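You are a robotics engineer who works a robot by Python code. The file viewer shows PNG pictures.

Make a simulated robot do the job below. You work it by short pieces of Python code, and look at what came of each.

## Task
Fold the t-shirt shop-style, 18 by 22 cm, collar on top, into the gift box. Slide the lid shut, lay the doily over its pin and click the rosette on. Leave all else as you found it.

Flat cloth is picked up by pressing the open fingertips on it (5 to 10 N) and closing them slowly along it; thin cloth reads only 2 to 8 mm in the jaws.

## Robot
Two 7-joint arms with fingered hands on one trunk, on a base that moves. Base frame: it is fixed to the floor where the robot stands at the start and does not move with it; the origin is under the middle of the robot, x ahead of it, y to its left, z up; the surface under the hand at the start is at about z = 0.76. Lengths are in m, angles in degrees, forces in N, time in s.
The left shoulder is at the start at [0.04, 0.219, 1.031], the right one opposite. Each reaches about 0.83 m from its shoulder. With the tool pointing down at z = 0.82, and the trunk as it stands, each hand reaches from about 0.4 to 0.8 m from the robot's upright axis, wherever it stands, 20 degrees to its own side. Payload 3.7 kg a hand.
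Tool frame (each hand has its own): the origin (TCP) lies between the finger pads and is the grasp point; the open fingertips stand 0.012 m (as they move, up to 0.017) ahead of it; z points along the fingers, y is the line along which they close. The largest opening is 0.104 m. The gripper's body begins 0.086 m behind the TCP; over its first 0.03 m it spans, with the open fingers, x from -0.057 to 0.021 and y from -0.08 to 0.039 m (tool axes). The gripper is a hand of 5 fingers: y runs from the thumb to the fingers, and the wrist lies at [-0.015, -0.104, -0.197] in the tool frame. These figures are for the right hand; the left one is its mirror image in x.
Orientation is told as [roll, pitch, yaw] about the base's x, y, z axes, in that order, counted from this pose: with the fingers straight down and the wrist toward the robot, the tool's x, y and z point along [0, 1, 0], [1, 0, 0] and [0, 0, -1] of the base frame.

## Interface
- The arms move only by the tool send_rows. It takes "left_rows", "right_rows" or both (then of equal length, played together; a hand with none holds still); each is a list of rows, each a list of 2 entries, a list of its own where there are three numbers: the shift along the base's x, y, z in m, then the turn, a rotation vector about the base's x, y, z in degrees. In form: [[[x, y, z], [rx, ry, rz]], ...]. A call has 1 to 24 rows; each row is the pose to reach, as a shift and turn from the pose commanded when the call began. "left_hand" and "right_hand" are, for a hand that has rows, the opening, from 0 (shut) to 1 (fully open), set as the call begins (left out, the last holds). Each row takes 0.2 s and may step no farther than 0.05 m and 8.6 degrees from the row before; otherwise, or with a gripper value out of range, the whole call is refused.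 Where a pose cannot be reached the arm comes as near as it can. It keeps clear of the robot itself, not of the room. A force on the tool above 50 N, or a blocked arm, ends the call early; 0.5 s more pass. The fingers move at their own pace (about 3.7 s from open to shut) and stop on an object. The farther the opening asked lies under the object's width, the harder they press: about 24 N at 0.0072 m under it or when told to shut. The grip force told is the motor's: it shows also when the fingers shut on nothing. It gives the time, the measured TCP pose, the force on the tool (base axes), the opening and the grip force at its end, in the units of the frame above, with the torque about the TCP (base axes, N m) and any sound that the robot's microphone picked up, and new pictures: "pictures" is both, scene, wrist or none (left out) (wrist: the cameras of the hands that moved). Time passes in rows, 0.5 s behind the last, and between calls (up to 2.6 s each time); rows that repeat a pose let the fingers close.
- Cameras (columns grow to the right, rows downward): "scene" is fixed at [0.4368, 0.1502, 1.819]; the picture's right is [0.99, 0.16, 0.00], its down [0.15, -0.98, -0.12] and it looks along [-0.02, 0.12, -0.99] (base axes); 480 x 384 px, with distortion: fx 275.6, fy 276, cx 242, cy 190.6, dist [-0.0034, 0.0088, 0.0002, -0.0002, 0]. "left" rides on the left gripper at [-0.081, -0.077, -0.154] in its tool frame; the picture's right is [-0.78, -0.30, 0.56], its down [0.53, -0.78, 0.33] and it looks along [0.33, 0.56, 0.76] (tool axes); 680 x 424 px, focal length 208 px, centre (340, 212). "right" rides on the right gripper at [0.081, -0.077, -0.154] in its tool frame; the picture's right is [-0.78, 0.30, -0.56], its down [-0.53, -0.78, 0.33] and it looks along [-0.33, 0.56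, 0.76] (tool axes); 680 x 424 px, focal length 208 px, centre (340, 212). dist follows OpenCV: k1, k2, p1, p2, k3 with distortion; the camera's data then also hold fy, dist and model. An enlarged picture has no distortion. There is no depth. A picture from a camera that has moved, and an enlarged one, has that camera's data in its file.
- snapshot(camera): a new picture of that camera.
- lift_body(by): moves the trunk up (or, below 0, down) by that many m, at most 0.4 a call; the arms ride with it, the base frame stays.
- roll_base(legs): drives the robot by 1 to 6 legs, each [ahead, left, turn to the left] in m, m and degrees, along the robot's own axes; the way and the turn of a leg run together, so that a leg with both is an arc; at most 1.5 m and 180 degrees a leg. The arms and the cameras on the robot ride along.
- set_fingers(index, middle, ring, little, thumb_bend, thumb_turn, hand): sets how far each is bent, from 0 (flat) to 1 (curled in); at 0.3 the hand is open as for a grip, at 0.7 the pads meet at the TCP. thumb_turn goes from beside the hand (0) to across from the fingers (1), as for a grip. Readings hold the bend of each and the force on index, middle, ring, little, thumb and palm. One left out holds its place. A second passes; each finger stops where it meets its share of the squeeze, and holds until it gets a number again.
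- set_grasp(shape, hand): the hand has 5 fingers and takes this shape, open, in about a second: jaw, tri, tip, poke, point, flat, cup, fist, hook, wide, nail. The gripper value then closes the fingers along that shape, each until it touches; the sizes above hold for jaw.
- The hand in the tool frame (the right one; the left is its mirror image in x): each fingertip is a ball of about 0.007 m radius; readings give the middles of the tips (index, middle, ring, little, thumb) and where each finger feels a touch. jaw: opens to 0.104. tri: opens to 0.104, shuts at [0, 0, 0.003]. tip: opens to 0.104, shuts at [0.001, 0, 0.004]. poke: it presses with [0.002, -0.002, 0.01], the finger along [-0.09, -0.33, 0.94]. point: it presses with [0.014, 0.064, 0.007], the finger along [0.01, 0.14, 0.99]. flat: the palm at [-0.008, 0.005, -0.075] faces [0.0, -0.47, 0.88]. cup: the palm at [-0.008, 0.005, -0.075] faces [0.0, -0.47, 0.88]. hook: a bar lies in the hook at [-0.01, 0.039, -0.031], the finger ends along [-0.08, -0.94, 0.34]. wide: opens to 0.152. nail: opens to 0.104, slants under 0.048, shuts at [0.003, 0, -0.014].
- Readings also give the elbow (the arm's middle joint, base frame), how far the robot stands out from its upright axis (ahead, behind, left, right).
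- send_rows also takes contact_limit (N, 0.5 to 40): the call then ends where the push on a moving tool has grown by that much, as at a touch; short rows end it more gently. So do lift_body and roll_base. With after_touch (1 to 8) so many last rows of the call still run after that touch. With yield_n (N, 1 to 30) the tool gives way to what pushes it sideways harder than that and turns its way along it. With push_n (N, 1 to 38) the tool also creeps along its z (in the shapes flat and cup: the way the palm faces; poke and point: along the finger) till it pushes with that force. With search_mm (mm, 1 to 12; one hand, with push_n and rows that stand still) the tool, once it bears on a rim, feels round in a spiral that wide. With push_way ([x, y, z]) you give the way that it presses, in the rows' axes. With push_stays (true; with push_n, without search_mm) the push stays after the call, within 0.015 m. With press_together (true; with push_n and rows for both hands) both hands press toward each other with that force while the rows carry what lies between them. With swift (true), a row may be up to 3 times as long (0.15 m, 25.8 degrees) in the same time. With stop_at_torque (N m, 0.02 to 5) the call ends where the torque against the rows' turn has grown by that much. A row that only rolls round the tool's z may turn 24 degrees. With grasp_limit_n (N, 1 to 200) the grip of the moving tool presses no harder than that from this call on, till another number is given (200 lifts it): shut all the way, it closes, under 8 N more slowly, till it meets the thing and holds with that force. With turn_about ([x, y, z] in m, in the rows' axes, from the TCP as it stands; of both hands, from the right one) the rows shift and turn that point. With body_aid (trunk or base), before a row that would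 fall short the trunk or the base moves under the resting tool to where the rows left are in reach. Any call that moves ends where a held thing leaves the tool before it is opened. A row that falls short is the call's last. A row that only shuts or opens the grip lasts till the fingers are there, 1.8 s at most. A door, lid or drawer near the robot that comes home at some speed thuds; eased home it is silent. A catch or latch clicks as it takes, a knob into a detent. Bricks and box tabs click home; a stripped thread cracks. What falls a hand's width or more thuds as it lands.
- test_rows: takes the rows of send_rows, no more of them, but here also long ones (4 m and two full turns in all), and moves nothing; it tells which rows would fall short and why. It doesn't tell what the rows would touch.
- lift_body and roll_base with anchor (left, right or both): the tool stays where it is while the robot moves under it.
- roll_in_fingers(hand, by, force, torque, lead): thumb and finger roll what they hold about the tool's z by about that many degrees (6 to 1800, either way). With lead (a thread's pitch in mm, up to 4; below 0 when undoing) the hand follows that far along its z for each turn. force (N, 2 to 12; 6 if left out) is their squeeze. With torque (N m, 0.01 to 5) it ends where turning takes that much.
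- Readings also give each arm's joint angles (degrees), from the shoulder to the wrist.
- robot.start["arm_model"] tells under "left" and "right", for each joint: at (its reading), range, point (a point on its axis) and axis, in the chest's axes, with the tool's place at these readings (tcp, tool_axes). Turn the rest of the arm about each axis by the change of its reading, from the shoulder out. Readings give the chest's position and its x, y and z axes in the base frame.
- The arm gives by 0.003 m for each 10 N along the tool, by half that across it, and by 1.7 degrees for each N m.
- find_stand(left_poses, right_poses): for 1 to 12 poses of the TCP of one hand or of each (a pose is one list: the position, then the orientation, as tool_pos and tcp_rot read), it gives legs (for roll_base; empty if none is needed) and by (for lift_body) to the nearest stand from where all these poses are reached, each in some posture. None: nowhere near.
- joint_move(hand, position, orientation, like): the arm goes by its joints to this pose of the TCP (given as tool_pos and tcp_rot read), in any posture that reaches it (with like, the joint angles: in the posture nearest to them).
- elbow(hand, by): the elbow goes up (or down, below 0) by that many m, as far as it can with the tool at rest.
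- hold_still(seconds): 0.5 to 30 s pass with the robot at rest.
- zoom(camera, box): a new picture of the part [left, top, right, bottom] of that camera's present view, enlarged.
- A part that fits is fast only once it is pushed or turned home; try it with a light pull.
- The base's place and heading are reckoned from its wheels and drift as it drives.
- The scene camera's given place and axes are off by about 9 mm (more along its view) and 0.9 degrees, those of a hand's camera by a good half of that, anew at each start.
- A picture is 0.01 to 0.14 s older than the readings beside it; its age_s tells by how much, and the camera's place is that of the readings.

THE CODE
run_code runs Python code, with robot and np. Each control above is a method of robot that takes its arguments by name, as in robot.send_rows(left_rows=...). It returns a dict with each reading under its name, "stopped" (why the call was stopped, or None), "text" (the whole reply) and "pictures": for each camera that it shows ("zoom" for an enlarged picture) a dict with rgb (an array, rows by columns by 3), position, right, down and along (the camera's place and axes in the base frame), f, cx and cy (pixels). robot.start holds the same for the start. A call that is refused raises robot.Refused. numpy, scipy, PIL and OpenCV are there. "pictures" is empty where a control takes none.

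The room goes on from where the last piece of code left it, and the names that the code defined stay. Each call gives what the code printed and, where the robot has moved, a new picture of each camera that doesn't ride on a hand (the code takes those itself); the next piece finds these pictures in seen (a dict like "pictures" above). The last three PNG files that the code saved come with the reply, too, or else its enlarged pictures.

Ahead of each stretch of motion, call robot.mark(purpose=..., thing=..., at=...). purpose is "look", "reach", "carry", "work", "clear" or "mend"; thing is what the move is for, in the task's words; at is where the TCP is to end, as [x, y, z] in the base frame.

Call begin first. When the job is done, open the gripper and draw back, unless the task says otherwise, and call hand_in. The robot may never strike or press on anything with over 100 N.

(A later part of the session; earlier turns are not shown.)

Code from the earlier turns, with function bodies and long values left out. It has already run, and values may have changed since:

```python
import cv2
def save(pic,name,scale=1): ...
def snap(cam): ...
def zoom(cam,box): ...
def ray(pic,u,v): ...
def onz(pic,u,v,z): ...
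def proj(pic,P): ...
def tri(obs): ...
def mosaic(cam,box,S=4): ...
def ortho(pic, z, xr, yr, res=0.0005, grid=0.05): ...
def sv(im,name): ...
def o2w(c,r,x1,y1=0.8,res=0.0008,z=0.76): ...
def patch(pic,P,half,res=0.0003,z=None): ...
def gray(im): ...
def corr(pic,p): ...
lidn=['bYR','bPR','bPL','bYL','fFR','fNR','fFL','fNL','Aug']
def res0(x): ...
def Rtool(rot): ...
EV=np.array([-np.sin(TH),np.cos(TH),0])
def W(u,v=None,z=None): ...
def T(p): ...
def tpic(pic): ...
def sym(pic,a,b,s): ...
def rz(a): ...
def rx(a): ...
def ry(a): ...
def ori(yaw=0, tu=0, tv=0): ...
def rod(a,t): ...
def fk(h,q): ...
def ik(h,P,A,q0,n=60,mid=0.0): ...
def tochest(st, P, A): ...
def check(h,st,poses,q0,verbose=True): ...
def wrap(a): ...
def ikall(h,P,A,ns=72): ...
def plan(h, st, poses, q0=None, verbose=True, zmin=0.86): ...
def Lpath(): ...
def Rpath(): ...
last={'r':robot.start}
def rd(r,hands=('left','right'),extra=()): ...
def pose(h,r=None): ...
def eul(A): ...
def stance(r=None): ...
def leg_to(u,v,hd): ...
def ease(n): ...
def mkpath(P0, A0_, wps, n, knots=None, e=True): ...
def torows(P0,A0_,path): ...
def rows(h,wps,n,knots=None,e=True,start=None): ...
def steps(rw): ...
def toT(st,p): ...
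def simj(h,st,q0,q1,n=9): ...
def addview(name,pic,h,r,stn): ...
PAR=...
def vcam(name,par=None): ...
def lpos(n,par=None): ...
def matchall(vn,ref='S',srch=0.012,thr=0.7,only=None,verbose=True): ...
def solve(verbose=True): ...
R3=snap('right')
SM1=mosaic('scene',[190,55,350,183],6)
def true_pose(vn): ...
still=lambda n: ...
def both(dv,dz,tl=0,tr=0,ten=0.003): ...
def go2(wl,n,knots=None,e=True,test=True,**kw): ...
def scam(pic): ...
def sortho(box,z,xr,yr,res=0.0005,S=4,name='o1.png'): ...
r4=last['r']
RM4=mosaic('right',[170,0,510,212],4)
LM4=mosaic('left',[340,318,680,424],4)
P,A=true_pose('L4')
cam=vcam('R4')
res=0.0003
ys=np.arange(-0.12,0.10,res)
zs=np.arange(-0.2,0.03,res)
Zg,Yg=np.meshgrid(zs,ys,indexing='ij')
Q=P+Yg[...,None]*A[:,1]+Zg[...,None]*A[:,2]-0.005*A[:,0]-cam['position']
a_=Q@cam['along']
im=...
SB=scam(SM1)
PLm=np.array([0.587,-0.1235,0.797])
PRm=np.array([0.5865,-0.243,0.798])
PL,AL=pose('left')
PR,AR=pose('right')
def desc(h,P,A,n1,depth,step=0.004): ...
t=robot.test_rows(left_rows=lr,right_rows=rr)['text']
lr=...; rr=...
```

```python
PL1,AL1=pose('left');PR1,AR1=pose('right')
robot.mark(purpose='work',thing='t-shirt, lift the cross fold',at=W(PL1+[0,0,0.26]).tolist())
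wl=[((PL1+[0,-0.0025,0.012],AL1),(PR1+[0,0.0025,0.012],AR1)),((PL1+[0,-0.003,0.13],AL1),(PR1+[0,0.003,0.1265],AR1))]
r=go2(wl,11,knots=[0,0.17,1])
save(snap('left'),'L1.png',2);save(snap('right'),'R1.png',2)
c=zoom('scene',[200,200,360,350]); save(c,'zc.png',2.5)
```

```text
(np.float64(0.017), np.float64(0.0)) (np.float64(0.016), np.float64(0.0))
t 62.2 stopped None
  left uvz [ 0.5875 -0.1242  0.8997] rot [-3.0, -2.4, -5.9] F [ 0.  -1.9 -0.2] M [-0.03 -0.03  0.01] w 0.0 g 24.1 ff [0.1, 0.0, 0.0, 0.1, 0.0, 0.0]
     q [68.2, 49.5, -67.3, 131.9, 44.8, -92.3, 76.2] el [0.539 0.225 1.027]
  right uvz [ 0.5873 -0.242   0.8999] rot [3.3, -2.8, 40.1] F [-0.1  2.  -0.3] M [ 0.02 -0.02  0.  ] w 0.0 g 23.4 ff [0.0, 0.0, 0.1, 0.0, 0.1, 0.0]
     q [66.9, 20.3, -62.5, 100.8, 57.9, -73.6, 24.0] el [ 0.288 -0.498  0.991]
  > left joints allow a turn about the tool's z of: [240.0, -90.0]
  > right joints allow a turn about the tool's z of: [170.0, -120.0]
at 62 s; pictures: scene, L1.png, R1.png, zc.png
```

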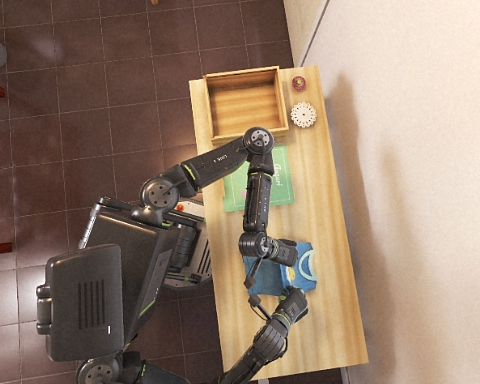

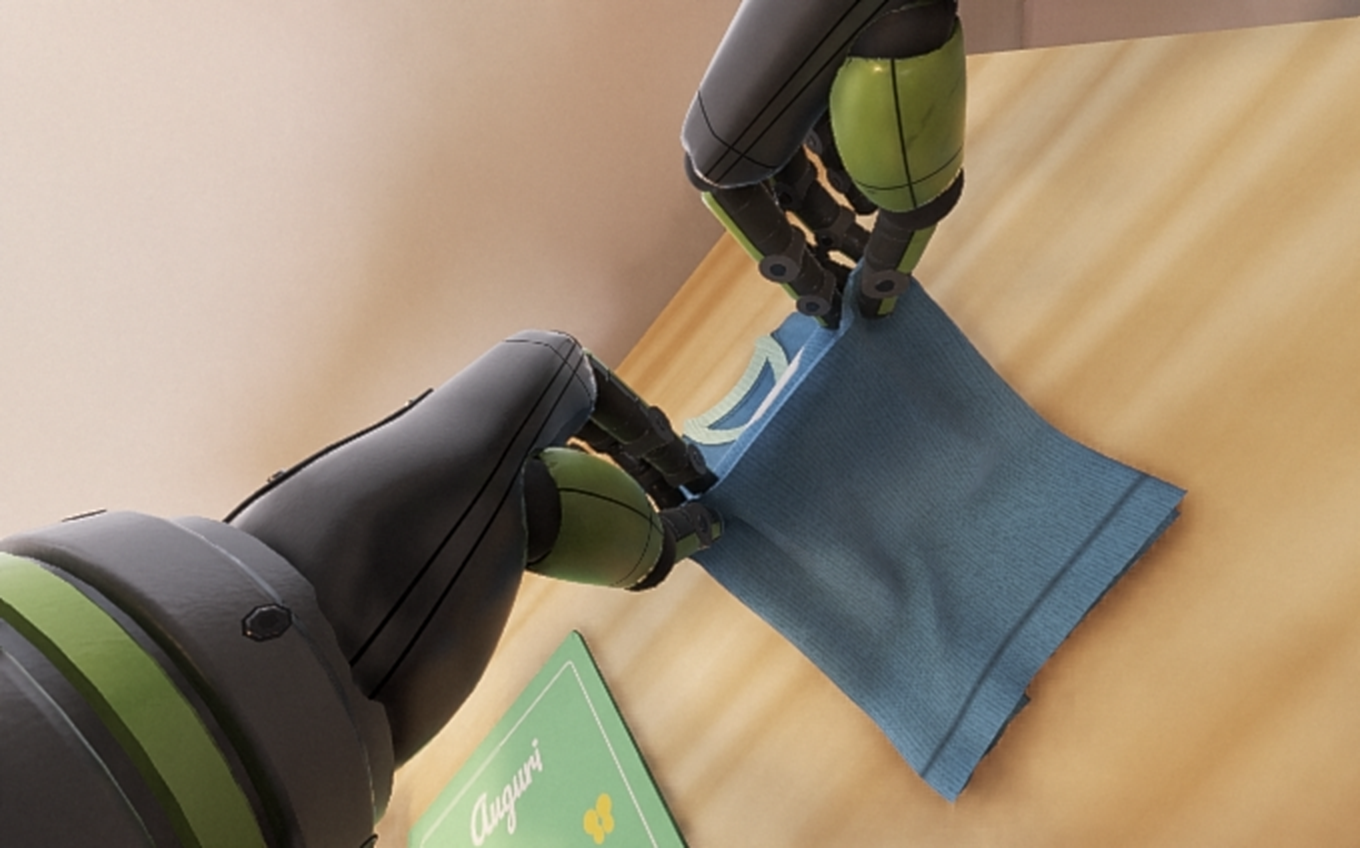

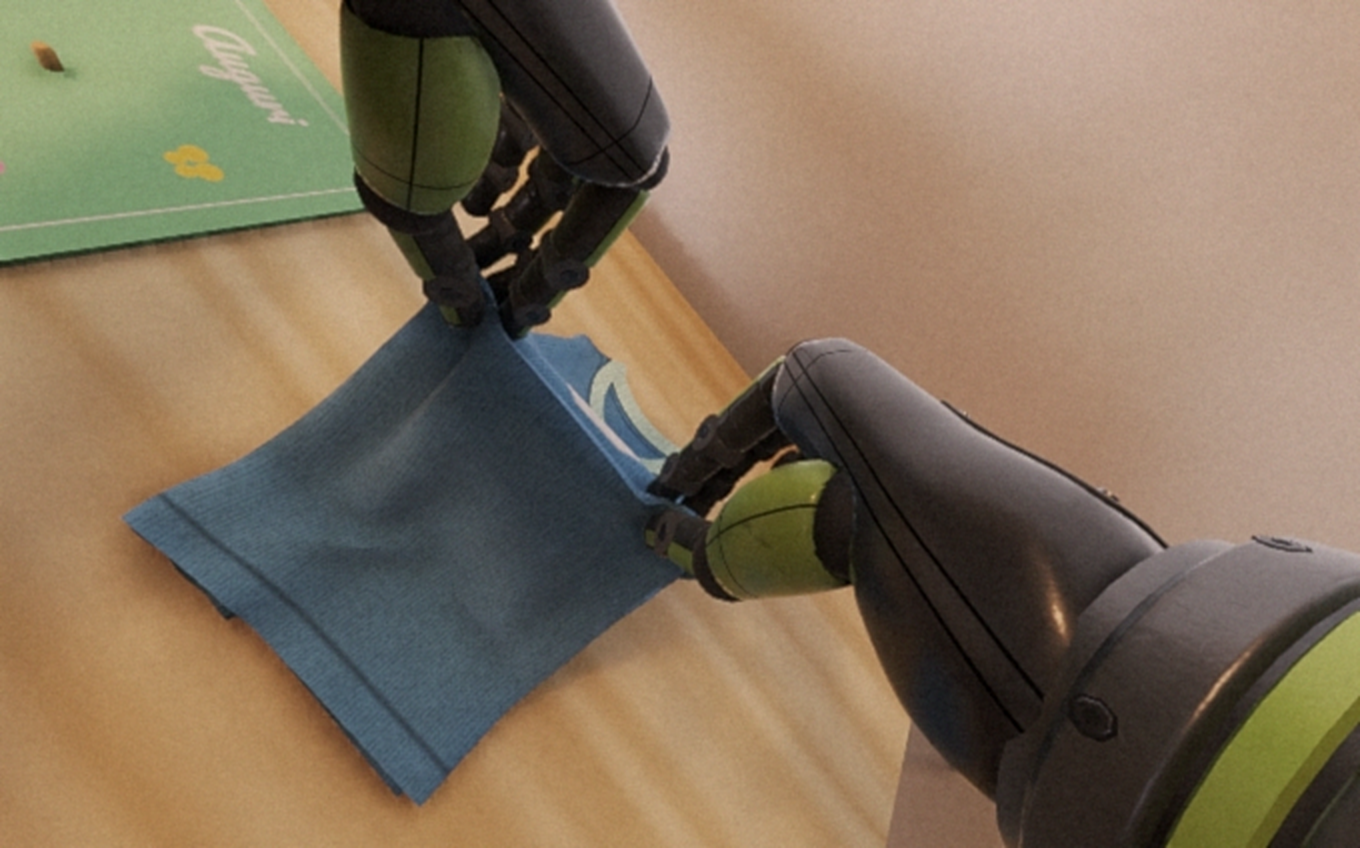

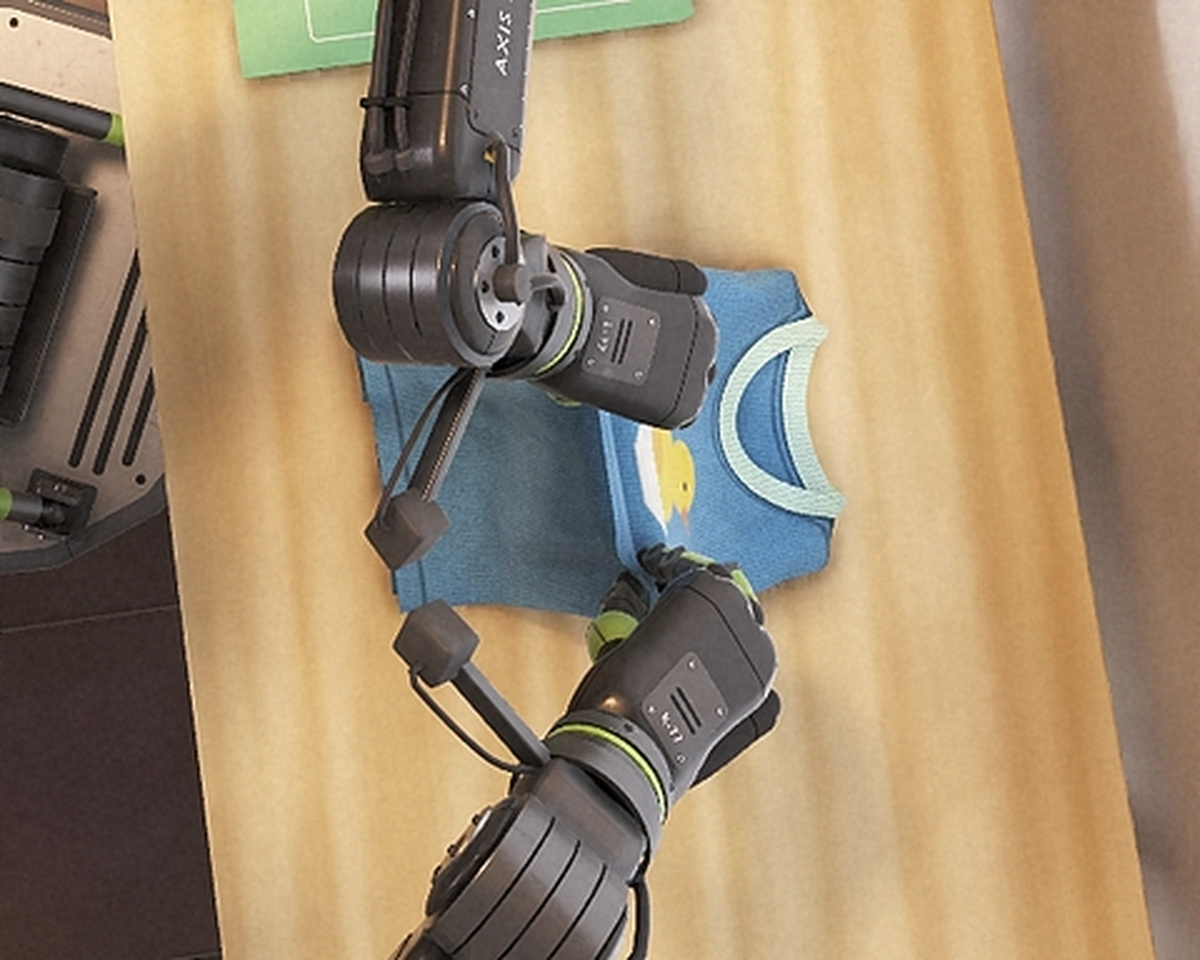

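```python
c3=vcam('R3'); R3t=tpic(R3)
print('leg foot',onz(R3t,572/2,328/2,0.0),onz(R3t,582/2,335/2,0.0))
st=stance(); stB=(0.04,0.40,0,st[3])
hs=0.0585
def pair(c,yaw=0,psi=23,roll=4,pitch=-1,h=hs):
    R=rz(yaw); c=np.array(c,float)
    return (c+R@[0,h,0],R@ori(-psi,pitch,roll)),(c+R@[0,-h,0],R@ori(psi,pitch,-roll))
boxpath=[pair((0.625,0.43,1.125),0,26,3),pair((0.645,0.43,1.0),0,28,2),pair((0.55,0.43,0.89),0,34,0),pair((0.46,0.43,0.80),0,42,-4)]
plan('left',stB,[p[0] for p in boxpath]);plan('right',stB,[p[1] for p in boxpath])
cT=rz(st[2])@(np.array([0.615-0.04,0.03,0]))+[st[0],st[1],1.125]; print(cT)
c0=(pose('left')[0]+pose('right')[0])/2
robot.mark(purpose='carry',thing='folded t-shirt to the gift box',at=W(0.46,0.43,0.80).tolist())
r=go2([pair(c0+[0.003,0,0.10],0),pair(cT,st[2],26,3)],18,knots=[0,0.4,1])
save(snap('left'),'L1.png',2);save(snap('right'),'R1.png',2)
c=zoom('scene',[220,230,400,374]); save(c,'zc.png',2.5)
```

```text
leg foot [0.3684 0.5414 0.    ] [0.4008 0.5388 0.    ]
l [0.625 0.488 1.125] [108  29 -78  76  87 -77  24] mg 38 el [0.35 0.75 1.2 ] wr_ch [0.49 0.16 0.22]
l [0.645 0.488 1.   ] [ 94  31 -79  81  78 -67  24] mg 48 el [0.36 0.76 1.13] wr_ch [0.52 0.16 0.09]
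l [0.55  0.488 0.89 ] [ 80  42 -80 107  63 -63  34] mg 36 el [0.33 0.81 1.06] wr_ch [ 0.43  0.16 -0.01]
l [0.46  0.488 0.8  ] [ 70  47 -88 122  48 -60  40] mg 21 el [0.3  0.83 1.02] wr_ch [ 0.35  0.16 -0.1 ]
r [0.625 0.372 1.125] [106  19 -73  71  80 -80  29] mg 34 el [0.37 0.09 1.19] wr_ch [ 0.49 -0.1   0.22]
r [0.645 0.372 1.   ] [ 92  22 -75  77  71 -70  29] mg 44 el [0.38 0.08 1.12] wr_ch [ 0.52 -0.1   0.09]
r [0.55  0.372 0.89 ] [ 78  31 -78 104  57 -69  40] mg 40 el [0.36 0.03 1.05] wr_ch [ 0.43 -0.1  -0.01]
r [0.46  0.372 0.8  ] [ 69  34 -86 118  44 -67  45] mg 25 el [0.33 0.02 1.  ] wr_ch [ 0.35 -0.1  -0.1 ]
[ 0.6633 -0.2924  1.125 ]
(np.float64(0.023), np.float64(3.6)) (np.float64(0.019), np.float64(2.8))
t 67.1 stopped None
  left uvz [ 0.6883 -0.2391  1.1241] rot [-2.3, -2.3, -33.8] F [-0.7 -1.  -0.1] M [-0.05 -0.02  0.02] w 0.0 g 23.7 ff [0.0, 0.0, 0.0, 0.1, 0.0, 0.1]
     q [95.4, 24.9, -55.1, 79.0, 71.5, -90.9, 24.0] el [0.57  0.089 1.141]
  right uvz [ 0.6384 -0.3463  1.1247] rot [2.0, -2.3, 18.0] F [ 0.5  1.5 -0.6] M [-0.02 -0.06 -0.01] w 0.0 g 23.6 ff [0.1, 0.0, 0.0, 0.0, 0.0, 0.0]
     q [95.3, 15.6, -53.9, 75.5, 65.7, -92.3, 27.6] el [ 0.321 -0.487  1.142]
  > left joints allow a turn about the tool's z of: [70.0, -110.0]
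  > right joints allow a turn about the tool's z of: [100.0, -70.0]
at 69 s; pictures: scene, L1.png, R1.png, zc.png
```

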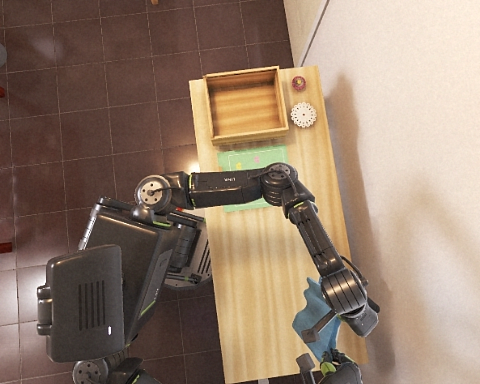

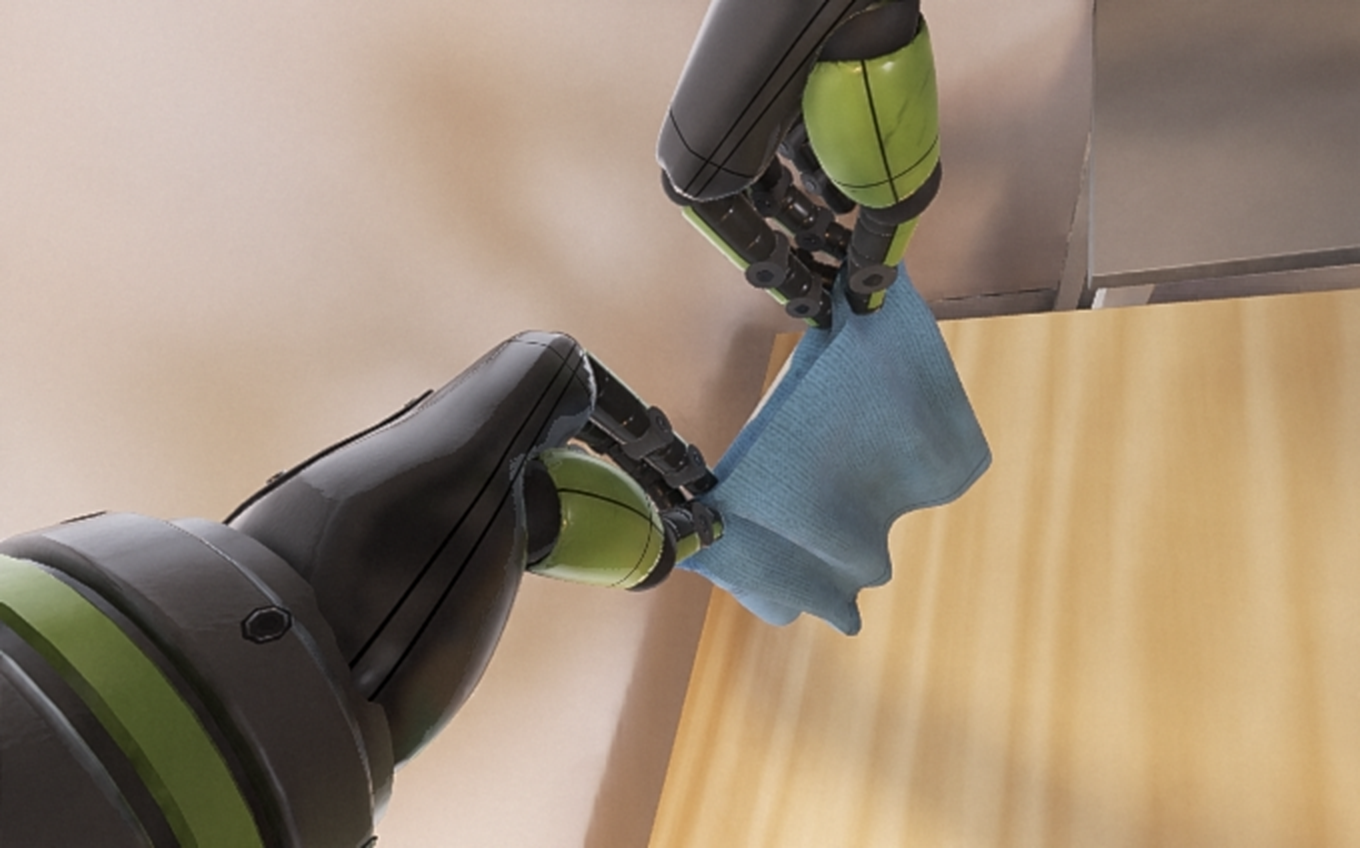

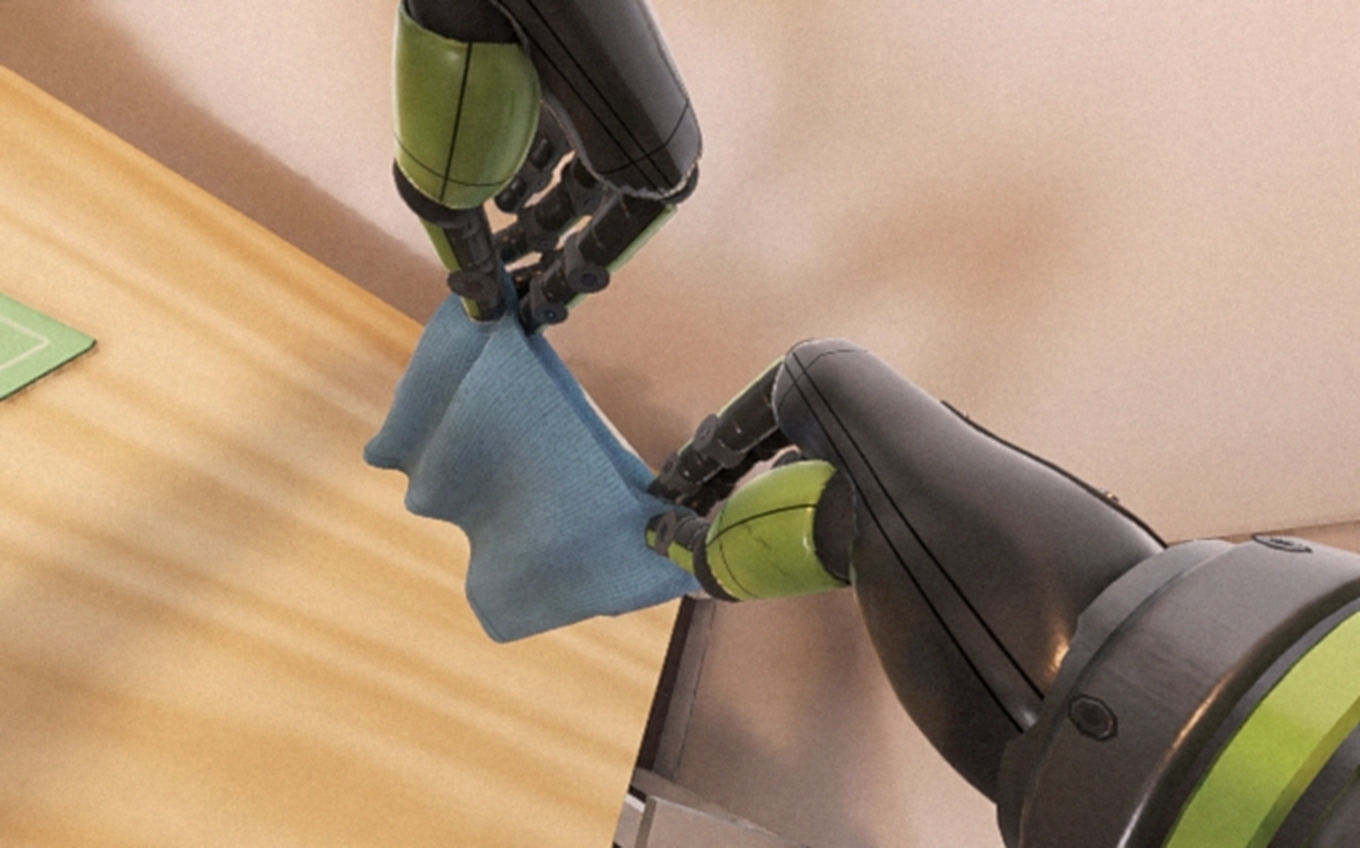

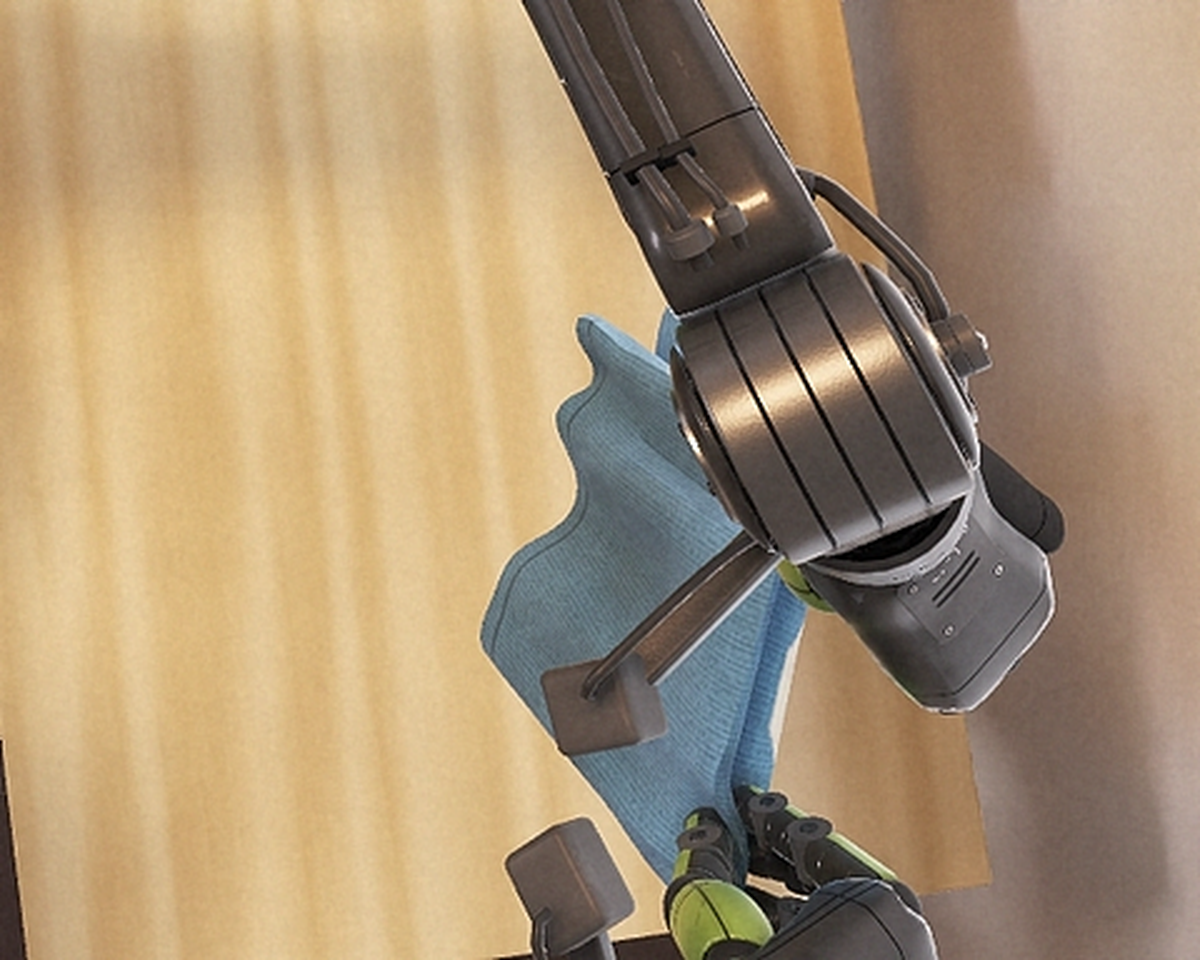

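```python
lg=leg_to(0.04,0.40,0); print(lg)
r=rd(robot.roll_base(legs=[lg])); print(stance(),r['robot x, y, heading'])
r6=r
save(snap('left'),'L1.png',2);save(snap('right'),'R1.png',2)
c=zoom('scene',[190,30,350,158]); save(c,'zc.png',2.5)
```

```text
[-0.19015892210181304, 0.45311481022859307, 24.850000000000005]
t 72.0 stopped None
  left uvz [0.6194 0.4787 1.1244] rot [-2.3, -2.3, -9.4] F [-0.1 -1.2 -0.1] M [-0.02 -0.03  0.01] w 0.0 g 24.0 ff [0.0, 0.0, 0.0, 0.0, 0.1, 0.0]
     q [95.5, 24.9, -55.0, 79.0, 71.5, -91.0, 24.0] el [0.376 0.728 1.141]
  right uvz [0.6192 0.361  1.1253] rot [2.0, -2.3, 42.4] F [-0.3  1.3 -0.5] M [ 0.04 -0.05 -0.01] w 0.0 g 24.3 ff [0.1, 0.1, 0.0, 0.1, 0.0, 0.0]
     q [95.3, 15.5, -53.9, 75.3, 65.7, -92.3, 27.5] el [0.387 0.102 1.142]
(np.float64(0.04510137082577047), np.float64(0.3932335264822117), np.float64(-0.3907020755938973), np.float64(1.101)) [-0.075, 0.3885, 16.5]
at 74 s; pictures: scene, L1.png, R1.png, zc.png
```

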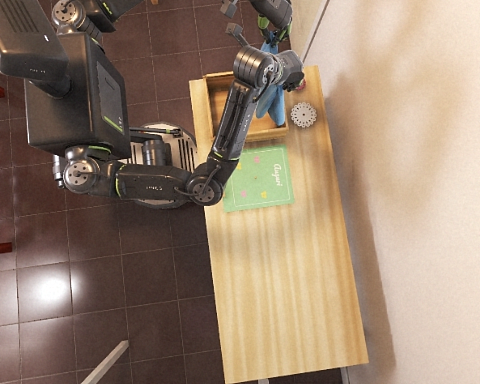

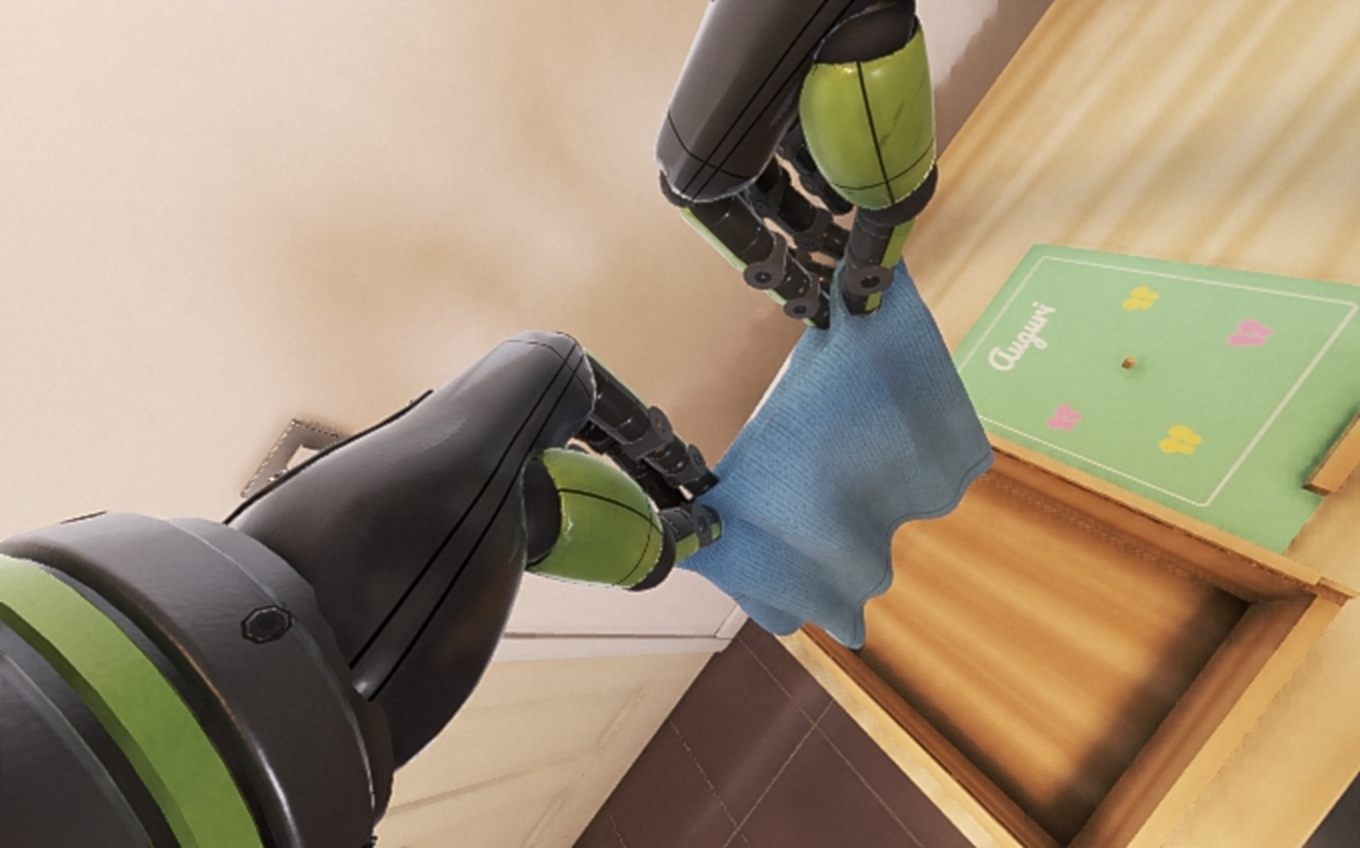

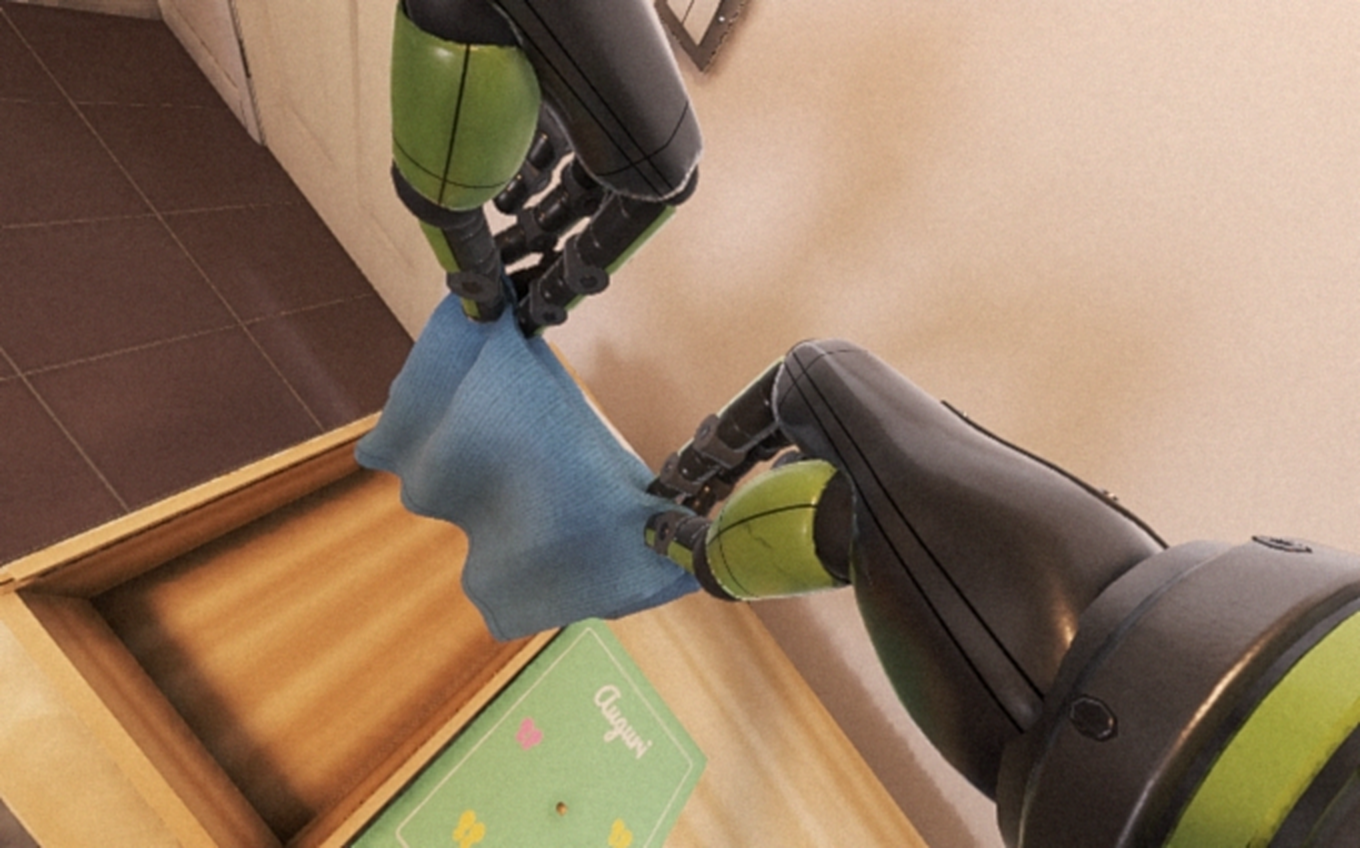

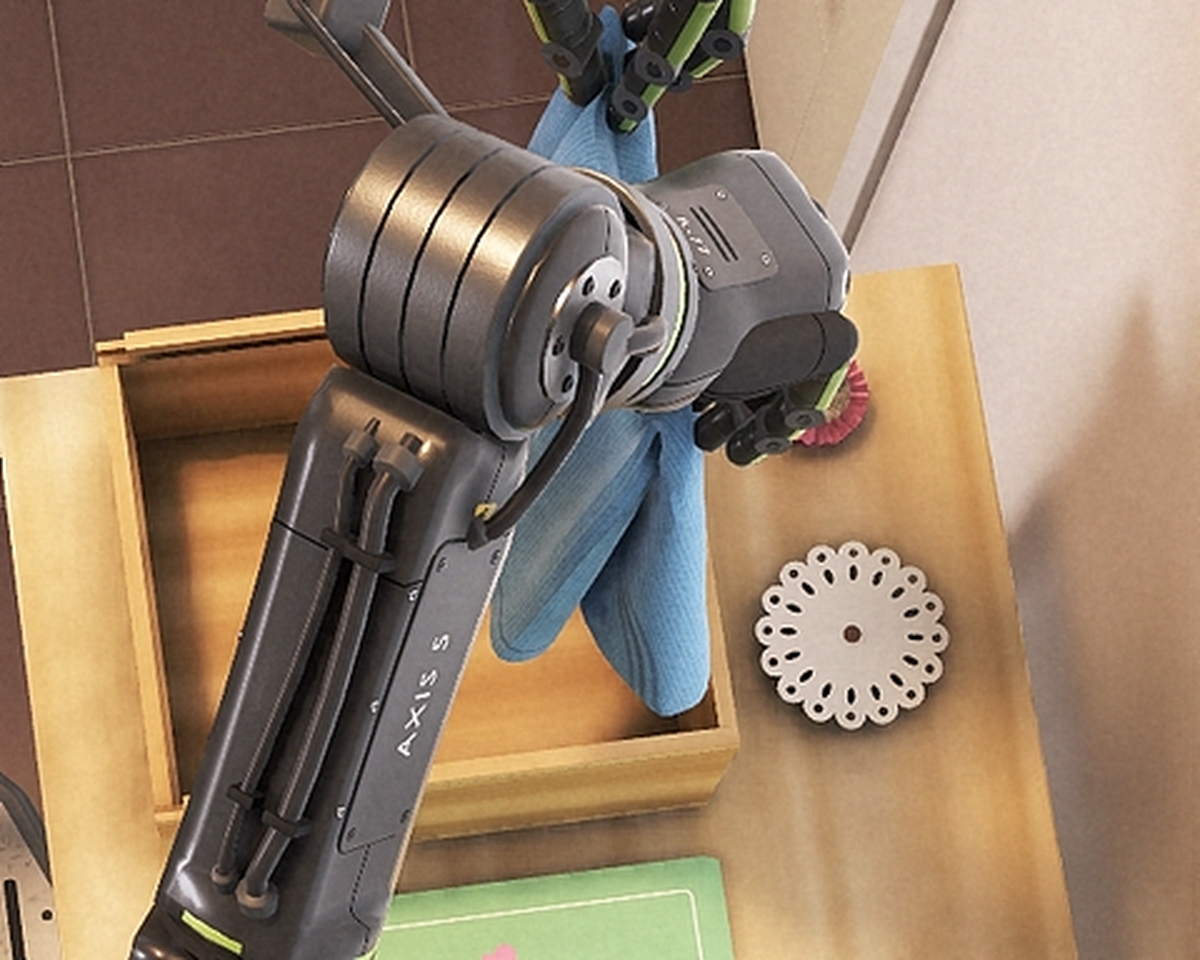

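```python
LM6=mosaic('left',[340,106,680,424],4); RM6=mosaic('right',[0,106,510,424],4); SM6=mosaic('scene',[200,0,330,150],5)
addview('L6',LM6,'left',r6,2);addview('R6',RM6,'right',r6,2)
PAR['d2']=np.zeros(3)
for vn in('L6','R6'): matchall(vn,only=lidn,srch=0.025,thr=0.8)
solve(False)
for vn in('L6','R6'): matchall(vn,only=lidn,srch=0.006,thr=0.75)
solve(False); print({k:np.round(PAR[k]*1000,1) for k in('S','left','right','zl','zs','d1','d2','e_L6','e_R6')})
print(true_pose('L6')[0],true_pose('R6')[0],pose('left')[0],pose('right')[0])
ims=[ortho(c,0.925,(0.5,0.72),(0.28,0.58),0.0006) for c in (vcam('L6'),vcam('R6'),scam(SM6))]
sv(cv2.resize(np.hstack(ims),None,fx=1,fy=1),'o1.png')
sv(SM6['rgb'],'o2.png')
```

```text
L6 [('bYR', 0.96, [-0.2, -6.8]), ('bPR', 0.96, [-0.5, -7.2]), ('bPL', 0.96, [-0.2, -6.0]), ('bYL', 0.96, [-0.8, -6.8]), ('Aug', 0.93, [-0.0, -6.0])]
R6 [('bPL', 0.97, [2.0, -3.0]), ('Aug', 0.96, [2.0, -3.0])]
L6 [('bYR', 0.96, [-0.0, -0.0]), ('bPR', 0.96, [-0.0, -0.2]), ('bPL', 0.97, [-0.0, -0.0]), ('bYL', 0.96, [-0.0, -0.2]), ('Aug', 0.94, [-0.0, 0.2])]
R6 [('bPL', 0.97, [-0.0, -0.0]), ('Aug', 0.96, [-0.0, -0.0])]
{'S': array([  1.1,  -4.5,  15.5, -16.2,  -6.8,   4. ]), 'left': array([ 1.2,  2.8,  2.6, -1.1,  5.8,  4.4]), 'right': array([-2. ,  6.5,  3.2, -2.5, -0.1, -3.5]), 'zl': array([767.7]), 'zs': array([765.7]), 'd1': array([ 0.4, -0.1, -9.6]), 'd2': array([-0.2,  4.9, -2.1]), 'e_L6': array([ 0.5,  0.5, -0.8,  1.4, -1.9, -0.6]), 'e_R6': array([-0.5, -0.2,  0.1, -0.3,  0.6,  0.1])}
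[0.6198 0.483  1.1236] [0.6185 0.3644 1.1254] [0.6194 0.4787 1.1244] [0.6192 0.361  1.1253]
at 74 s; pictures: o1.png, o2.png
```

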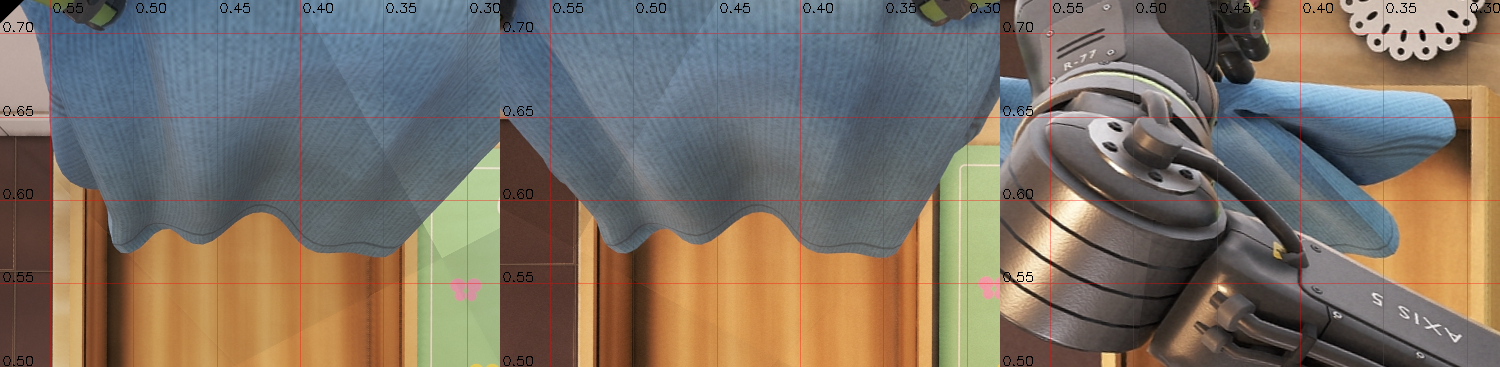

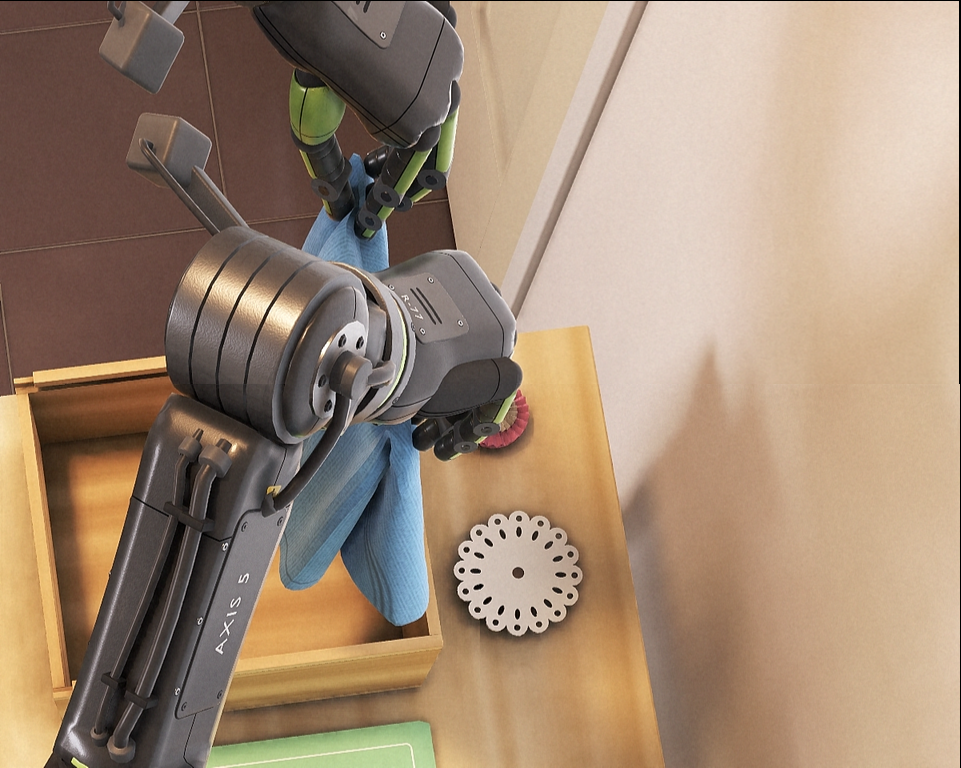

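```python
stC=(0.20,-0.18,0,1.10)
lay=[pair((0.775,-0.153,1.125),0,26,3),pair((0.80,-0.153,0.99),0,26,3),pair((0.72,-0.153,0.89),0,26,3,-8),pair((0.63,-0.153,0.79),0,26,3,-20)]
plan('left',stC,[p[0] for p in lay]);plan('right',stC,[p[1] for p in lay])
sh=[pair((0.825,-0.153,0.78),0,68,0,0,0.085),pair((0.74,-0.153,0.93),0,68,0,-10,0.085),pair((0.62,-0.153,0.98),0,68,0,-15,0.085)]
plan('left',stC,[p[0] for p in sh]);plan('right',stC,[p[1] for p in sh])
lg=leg_to(0.20,-0.18,0); print(lg)
robot.mark(purpose='mend',thing='t-shirt, back to the table to refold the shoulders',at=W(0.63,-0.153,0.79).tolist())
r=rd(robot.roll_base(legs=[lg])); print(stance(),r['robot x, y, heading'])
r7=r
save(snap('left'),'L1.png',2);save(snap('right'),'R1.png',2)
c=zoom('scene',[260,210,400,322]); save(c,'zc.png',2.5)
```

```text
l [ 0.775 -0.094  1.125] [105  29 -72  78  83 -81  26] mg 34 el [0.52 0.17 1.18] wr_ch [0.48 0.15 0.22]
l [ 0.8   -0.094  0.99 ] [ 89  31 -73  84  72 -70  27] mg 45 el [0.52 0.19 1.1 ] wr_ch [0.51 0.15 0.08]
l [ 0.72  -0.094  0.89 ] [ 71  42 -73 112  47 -66  46] mg 31 el [0.48 0.23 1.03] wr_ch [ 0.41  0.15 -0.03]
l [ 0.63  -0.094  0.79 ] [ 44  47 -76 130   3 -65  61] mg 14 el [0.4  0.26 0.94] wr_ch [ 0.28  0.15 -0.16]
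r [ 0.775 -0.212  1.125] [106  21 -73  75  81 -81  30] mg 34 el [ 0.53 -0.49  1.19] wr_ch [ 0.48 -0.1   0.22]
r [ 0.8   -0.212  0.99 ] [ 88  22 -71  80  66 -73  32] mg 42 el [ 0.54 -0.5   1.09] wr_ch [ 0.51 -0.1   0.08]
r [ 0.72  -0.212  0.89 ] [ 71  32 -73 109  42 -72  50] mg 35 el [ 0.51 -0.55  1.01] wr_ch [ 0.41 -0.1  -0.03]
r [ 0.63  -0.212  0.79 ] [ 52  36 -85 126   1 -73  67] mg 17 el [ 0.45 -0.57  0.94] wr_ch [ 0.28 -0.1  -0.16]
l [ 0.825 -0.068  0.78 ] [ 67  20 -63  48  91 -64 -52] mg 43 el [0.52 0.13 0.99] wr_ch [ 0.6   0.21 -0.12]
l [ 0.74  -0.068  0.93 ] [ 73  41 -63  95  85 -66 -23] mg 49 el [0.48 0.23 1.04] wr_ch [0.48 0.21 0.02]
l [ 0.62  -0.068  0.98 ] [ 72  53 -55 126  81 -70  -3] mg 17 el [0.44 0.28 1.05] wr_ch [0.34 0.21 0.06]
r [ 0.825 -0.238  0.78 ] [ 69  14 -66  46  89 -61 -47] mg 37 el [ 0.53 -0.46  1.  ] wr_ch [ 0.6  -0.16 -0.12]
r [ 0.74  -0.238  0.93 ] [ 77  34 -68  94  81 -64 -15] mg 50 el [ 0.51 -0.56  1.05] wr_ch [ 0.48 -0.16  0.02]
r [ 0.62  -0.238  0.98 ] [ 79  44 -63 125  74 -70   7] mg 18 el [ 0.48 -0.61  1.06] wr_ch [ 0.34 -0.16  0.06]
[0.16073108723454393, -0.5728633618036177, 0.44999999999999934]
t 77.5 stopped None
  left uvz [ 0.7732 -0.0905  1.1244] rot [-2.4, -2.3, -9.0] F [-0.2 -1.  -0.1] M [-0.03 -0.04  0.01] w 0.0 g 24.0 ff [0.0, 0.0, 0.0, 0.0, 0.0, 0.1]
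     q [95.5, 24.9, -55.0, 79.0, 71.5, -91.0, 24.0] el [0.529 0.157 1.141]
  right uvz [ 0.7737 -0.2079  1.1256] rot [2.0, -2.3, 42.8] F [-0.1  1.2 -0.5] M [ 0.04 -0.02  0.  ] w 0.0 g 23.7 ff [0.0, 0.0, 0.0, 0.0, 0.0, 0.0]
     q [95.3, 15.5, -53.9, 75.3, 65.7, -92.3, 27.6] el [ 0.544 -0.47   1.142]
(np.float64(0.1996706320576472), np.float64(-0.17940481792220536), np.float64(-0.031781582859162175), np.float64(1.101)) [0.2416, -0.1169, 16.9]
at 79 s; pictures: scene, L1.png, R1.png, zc.png
```

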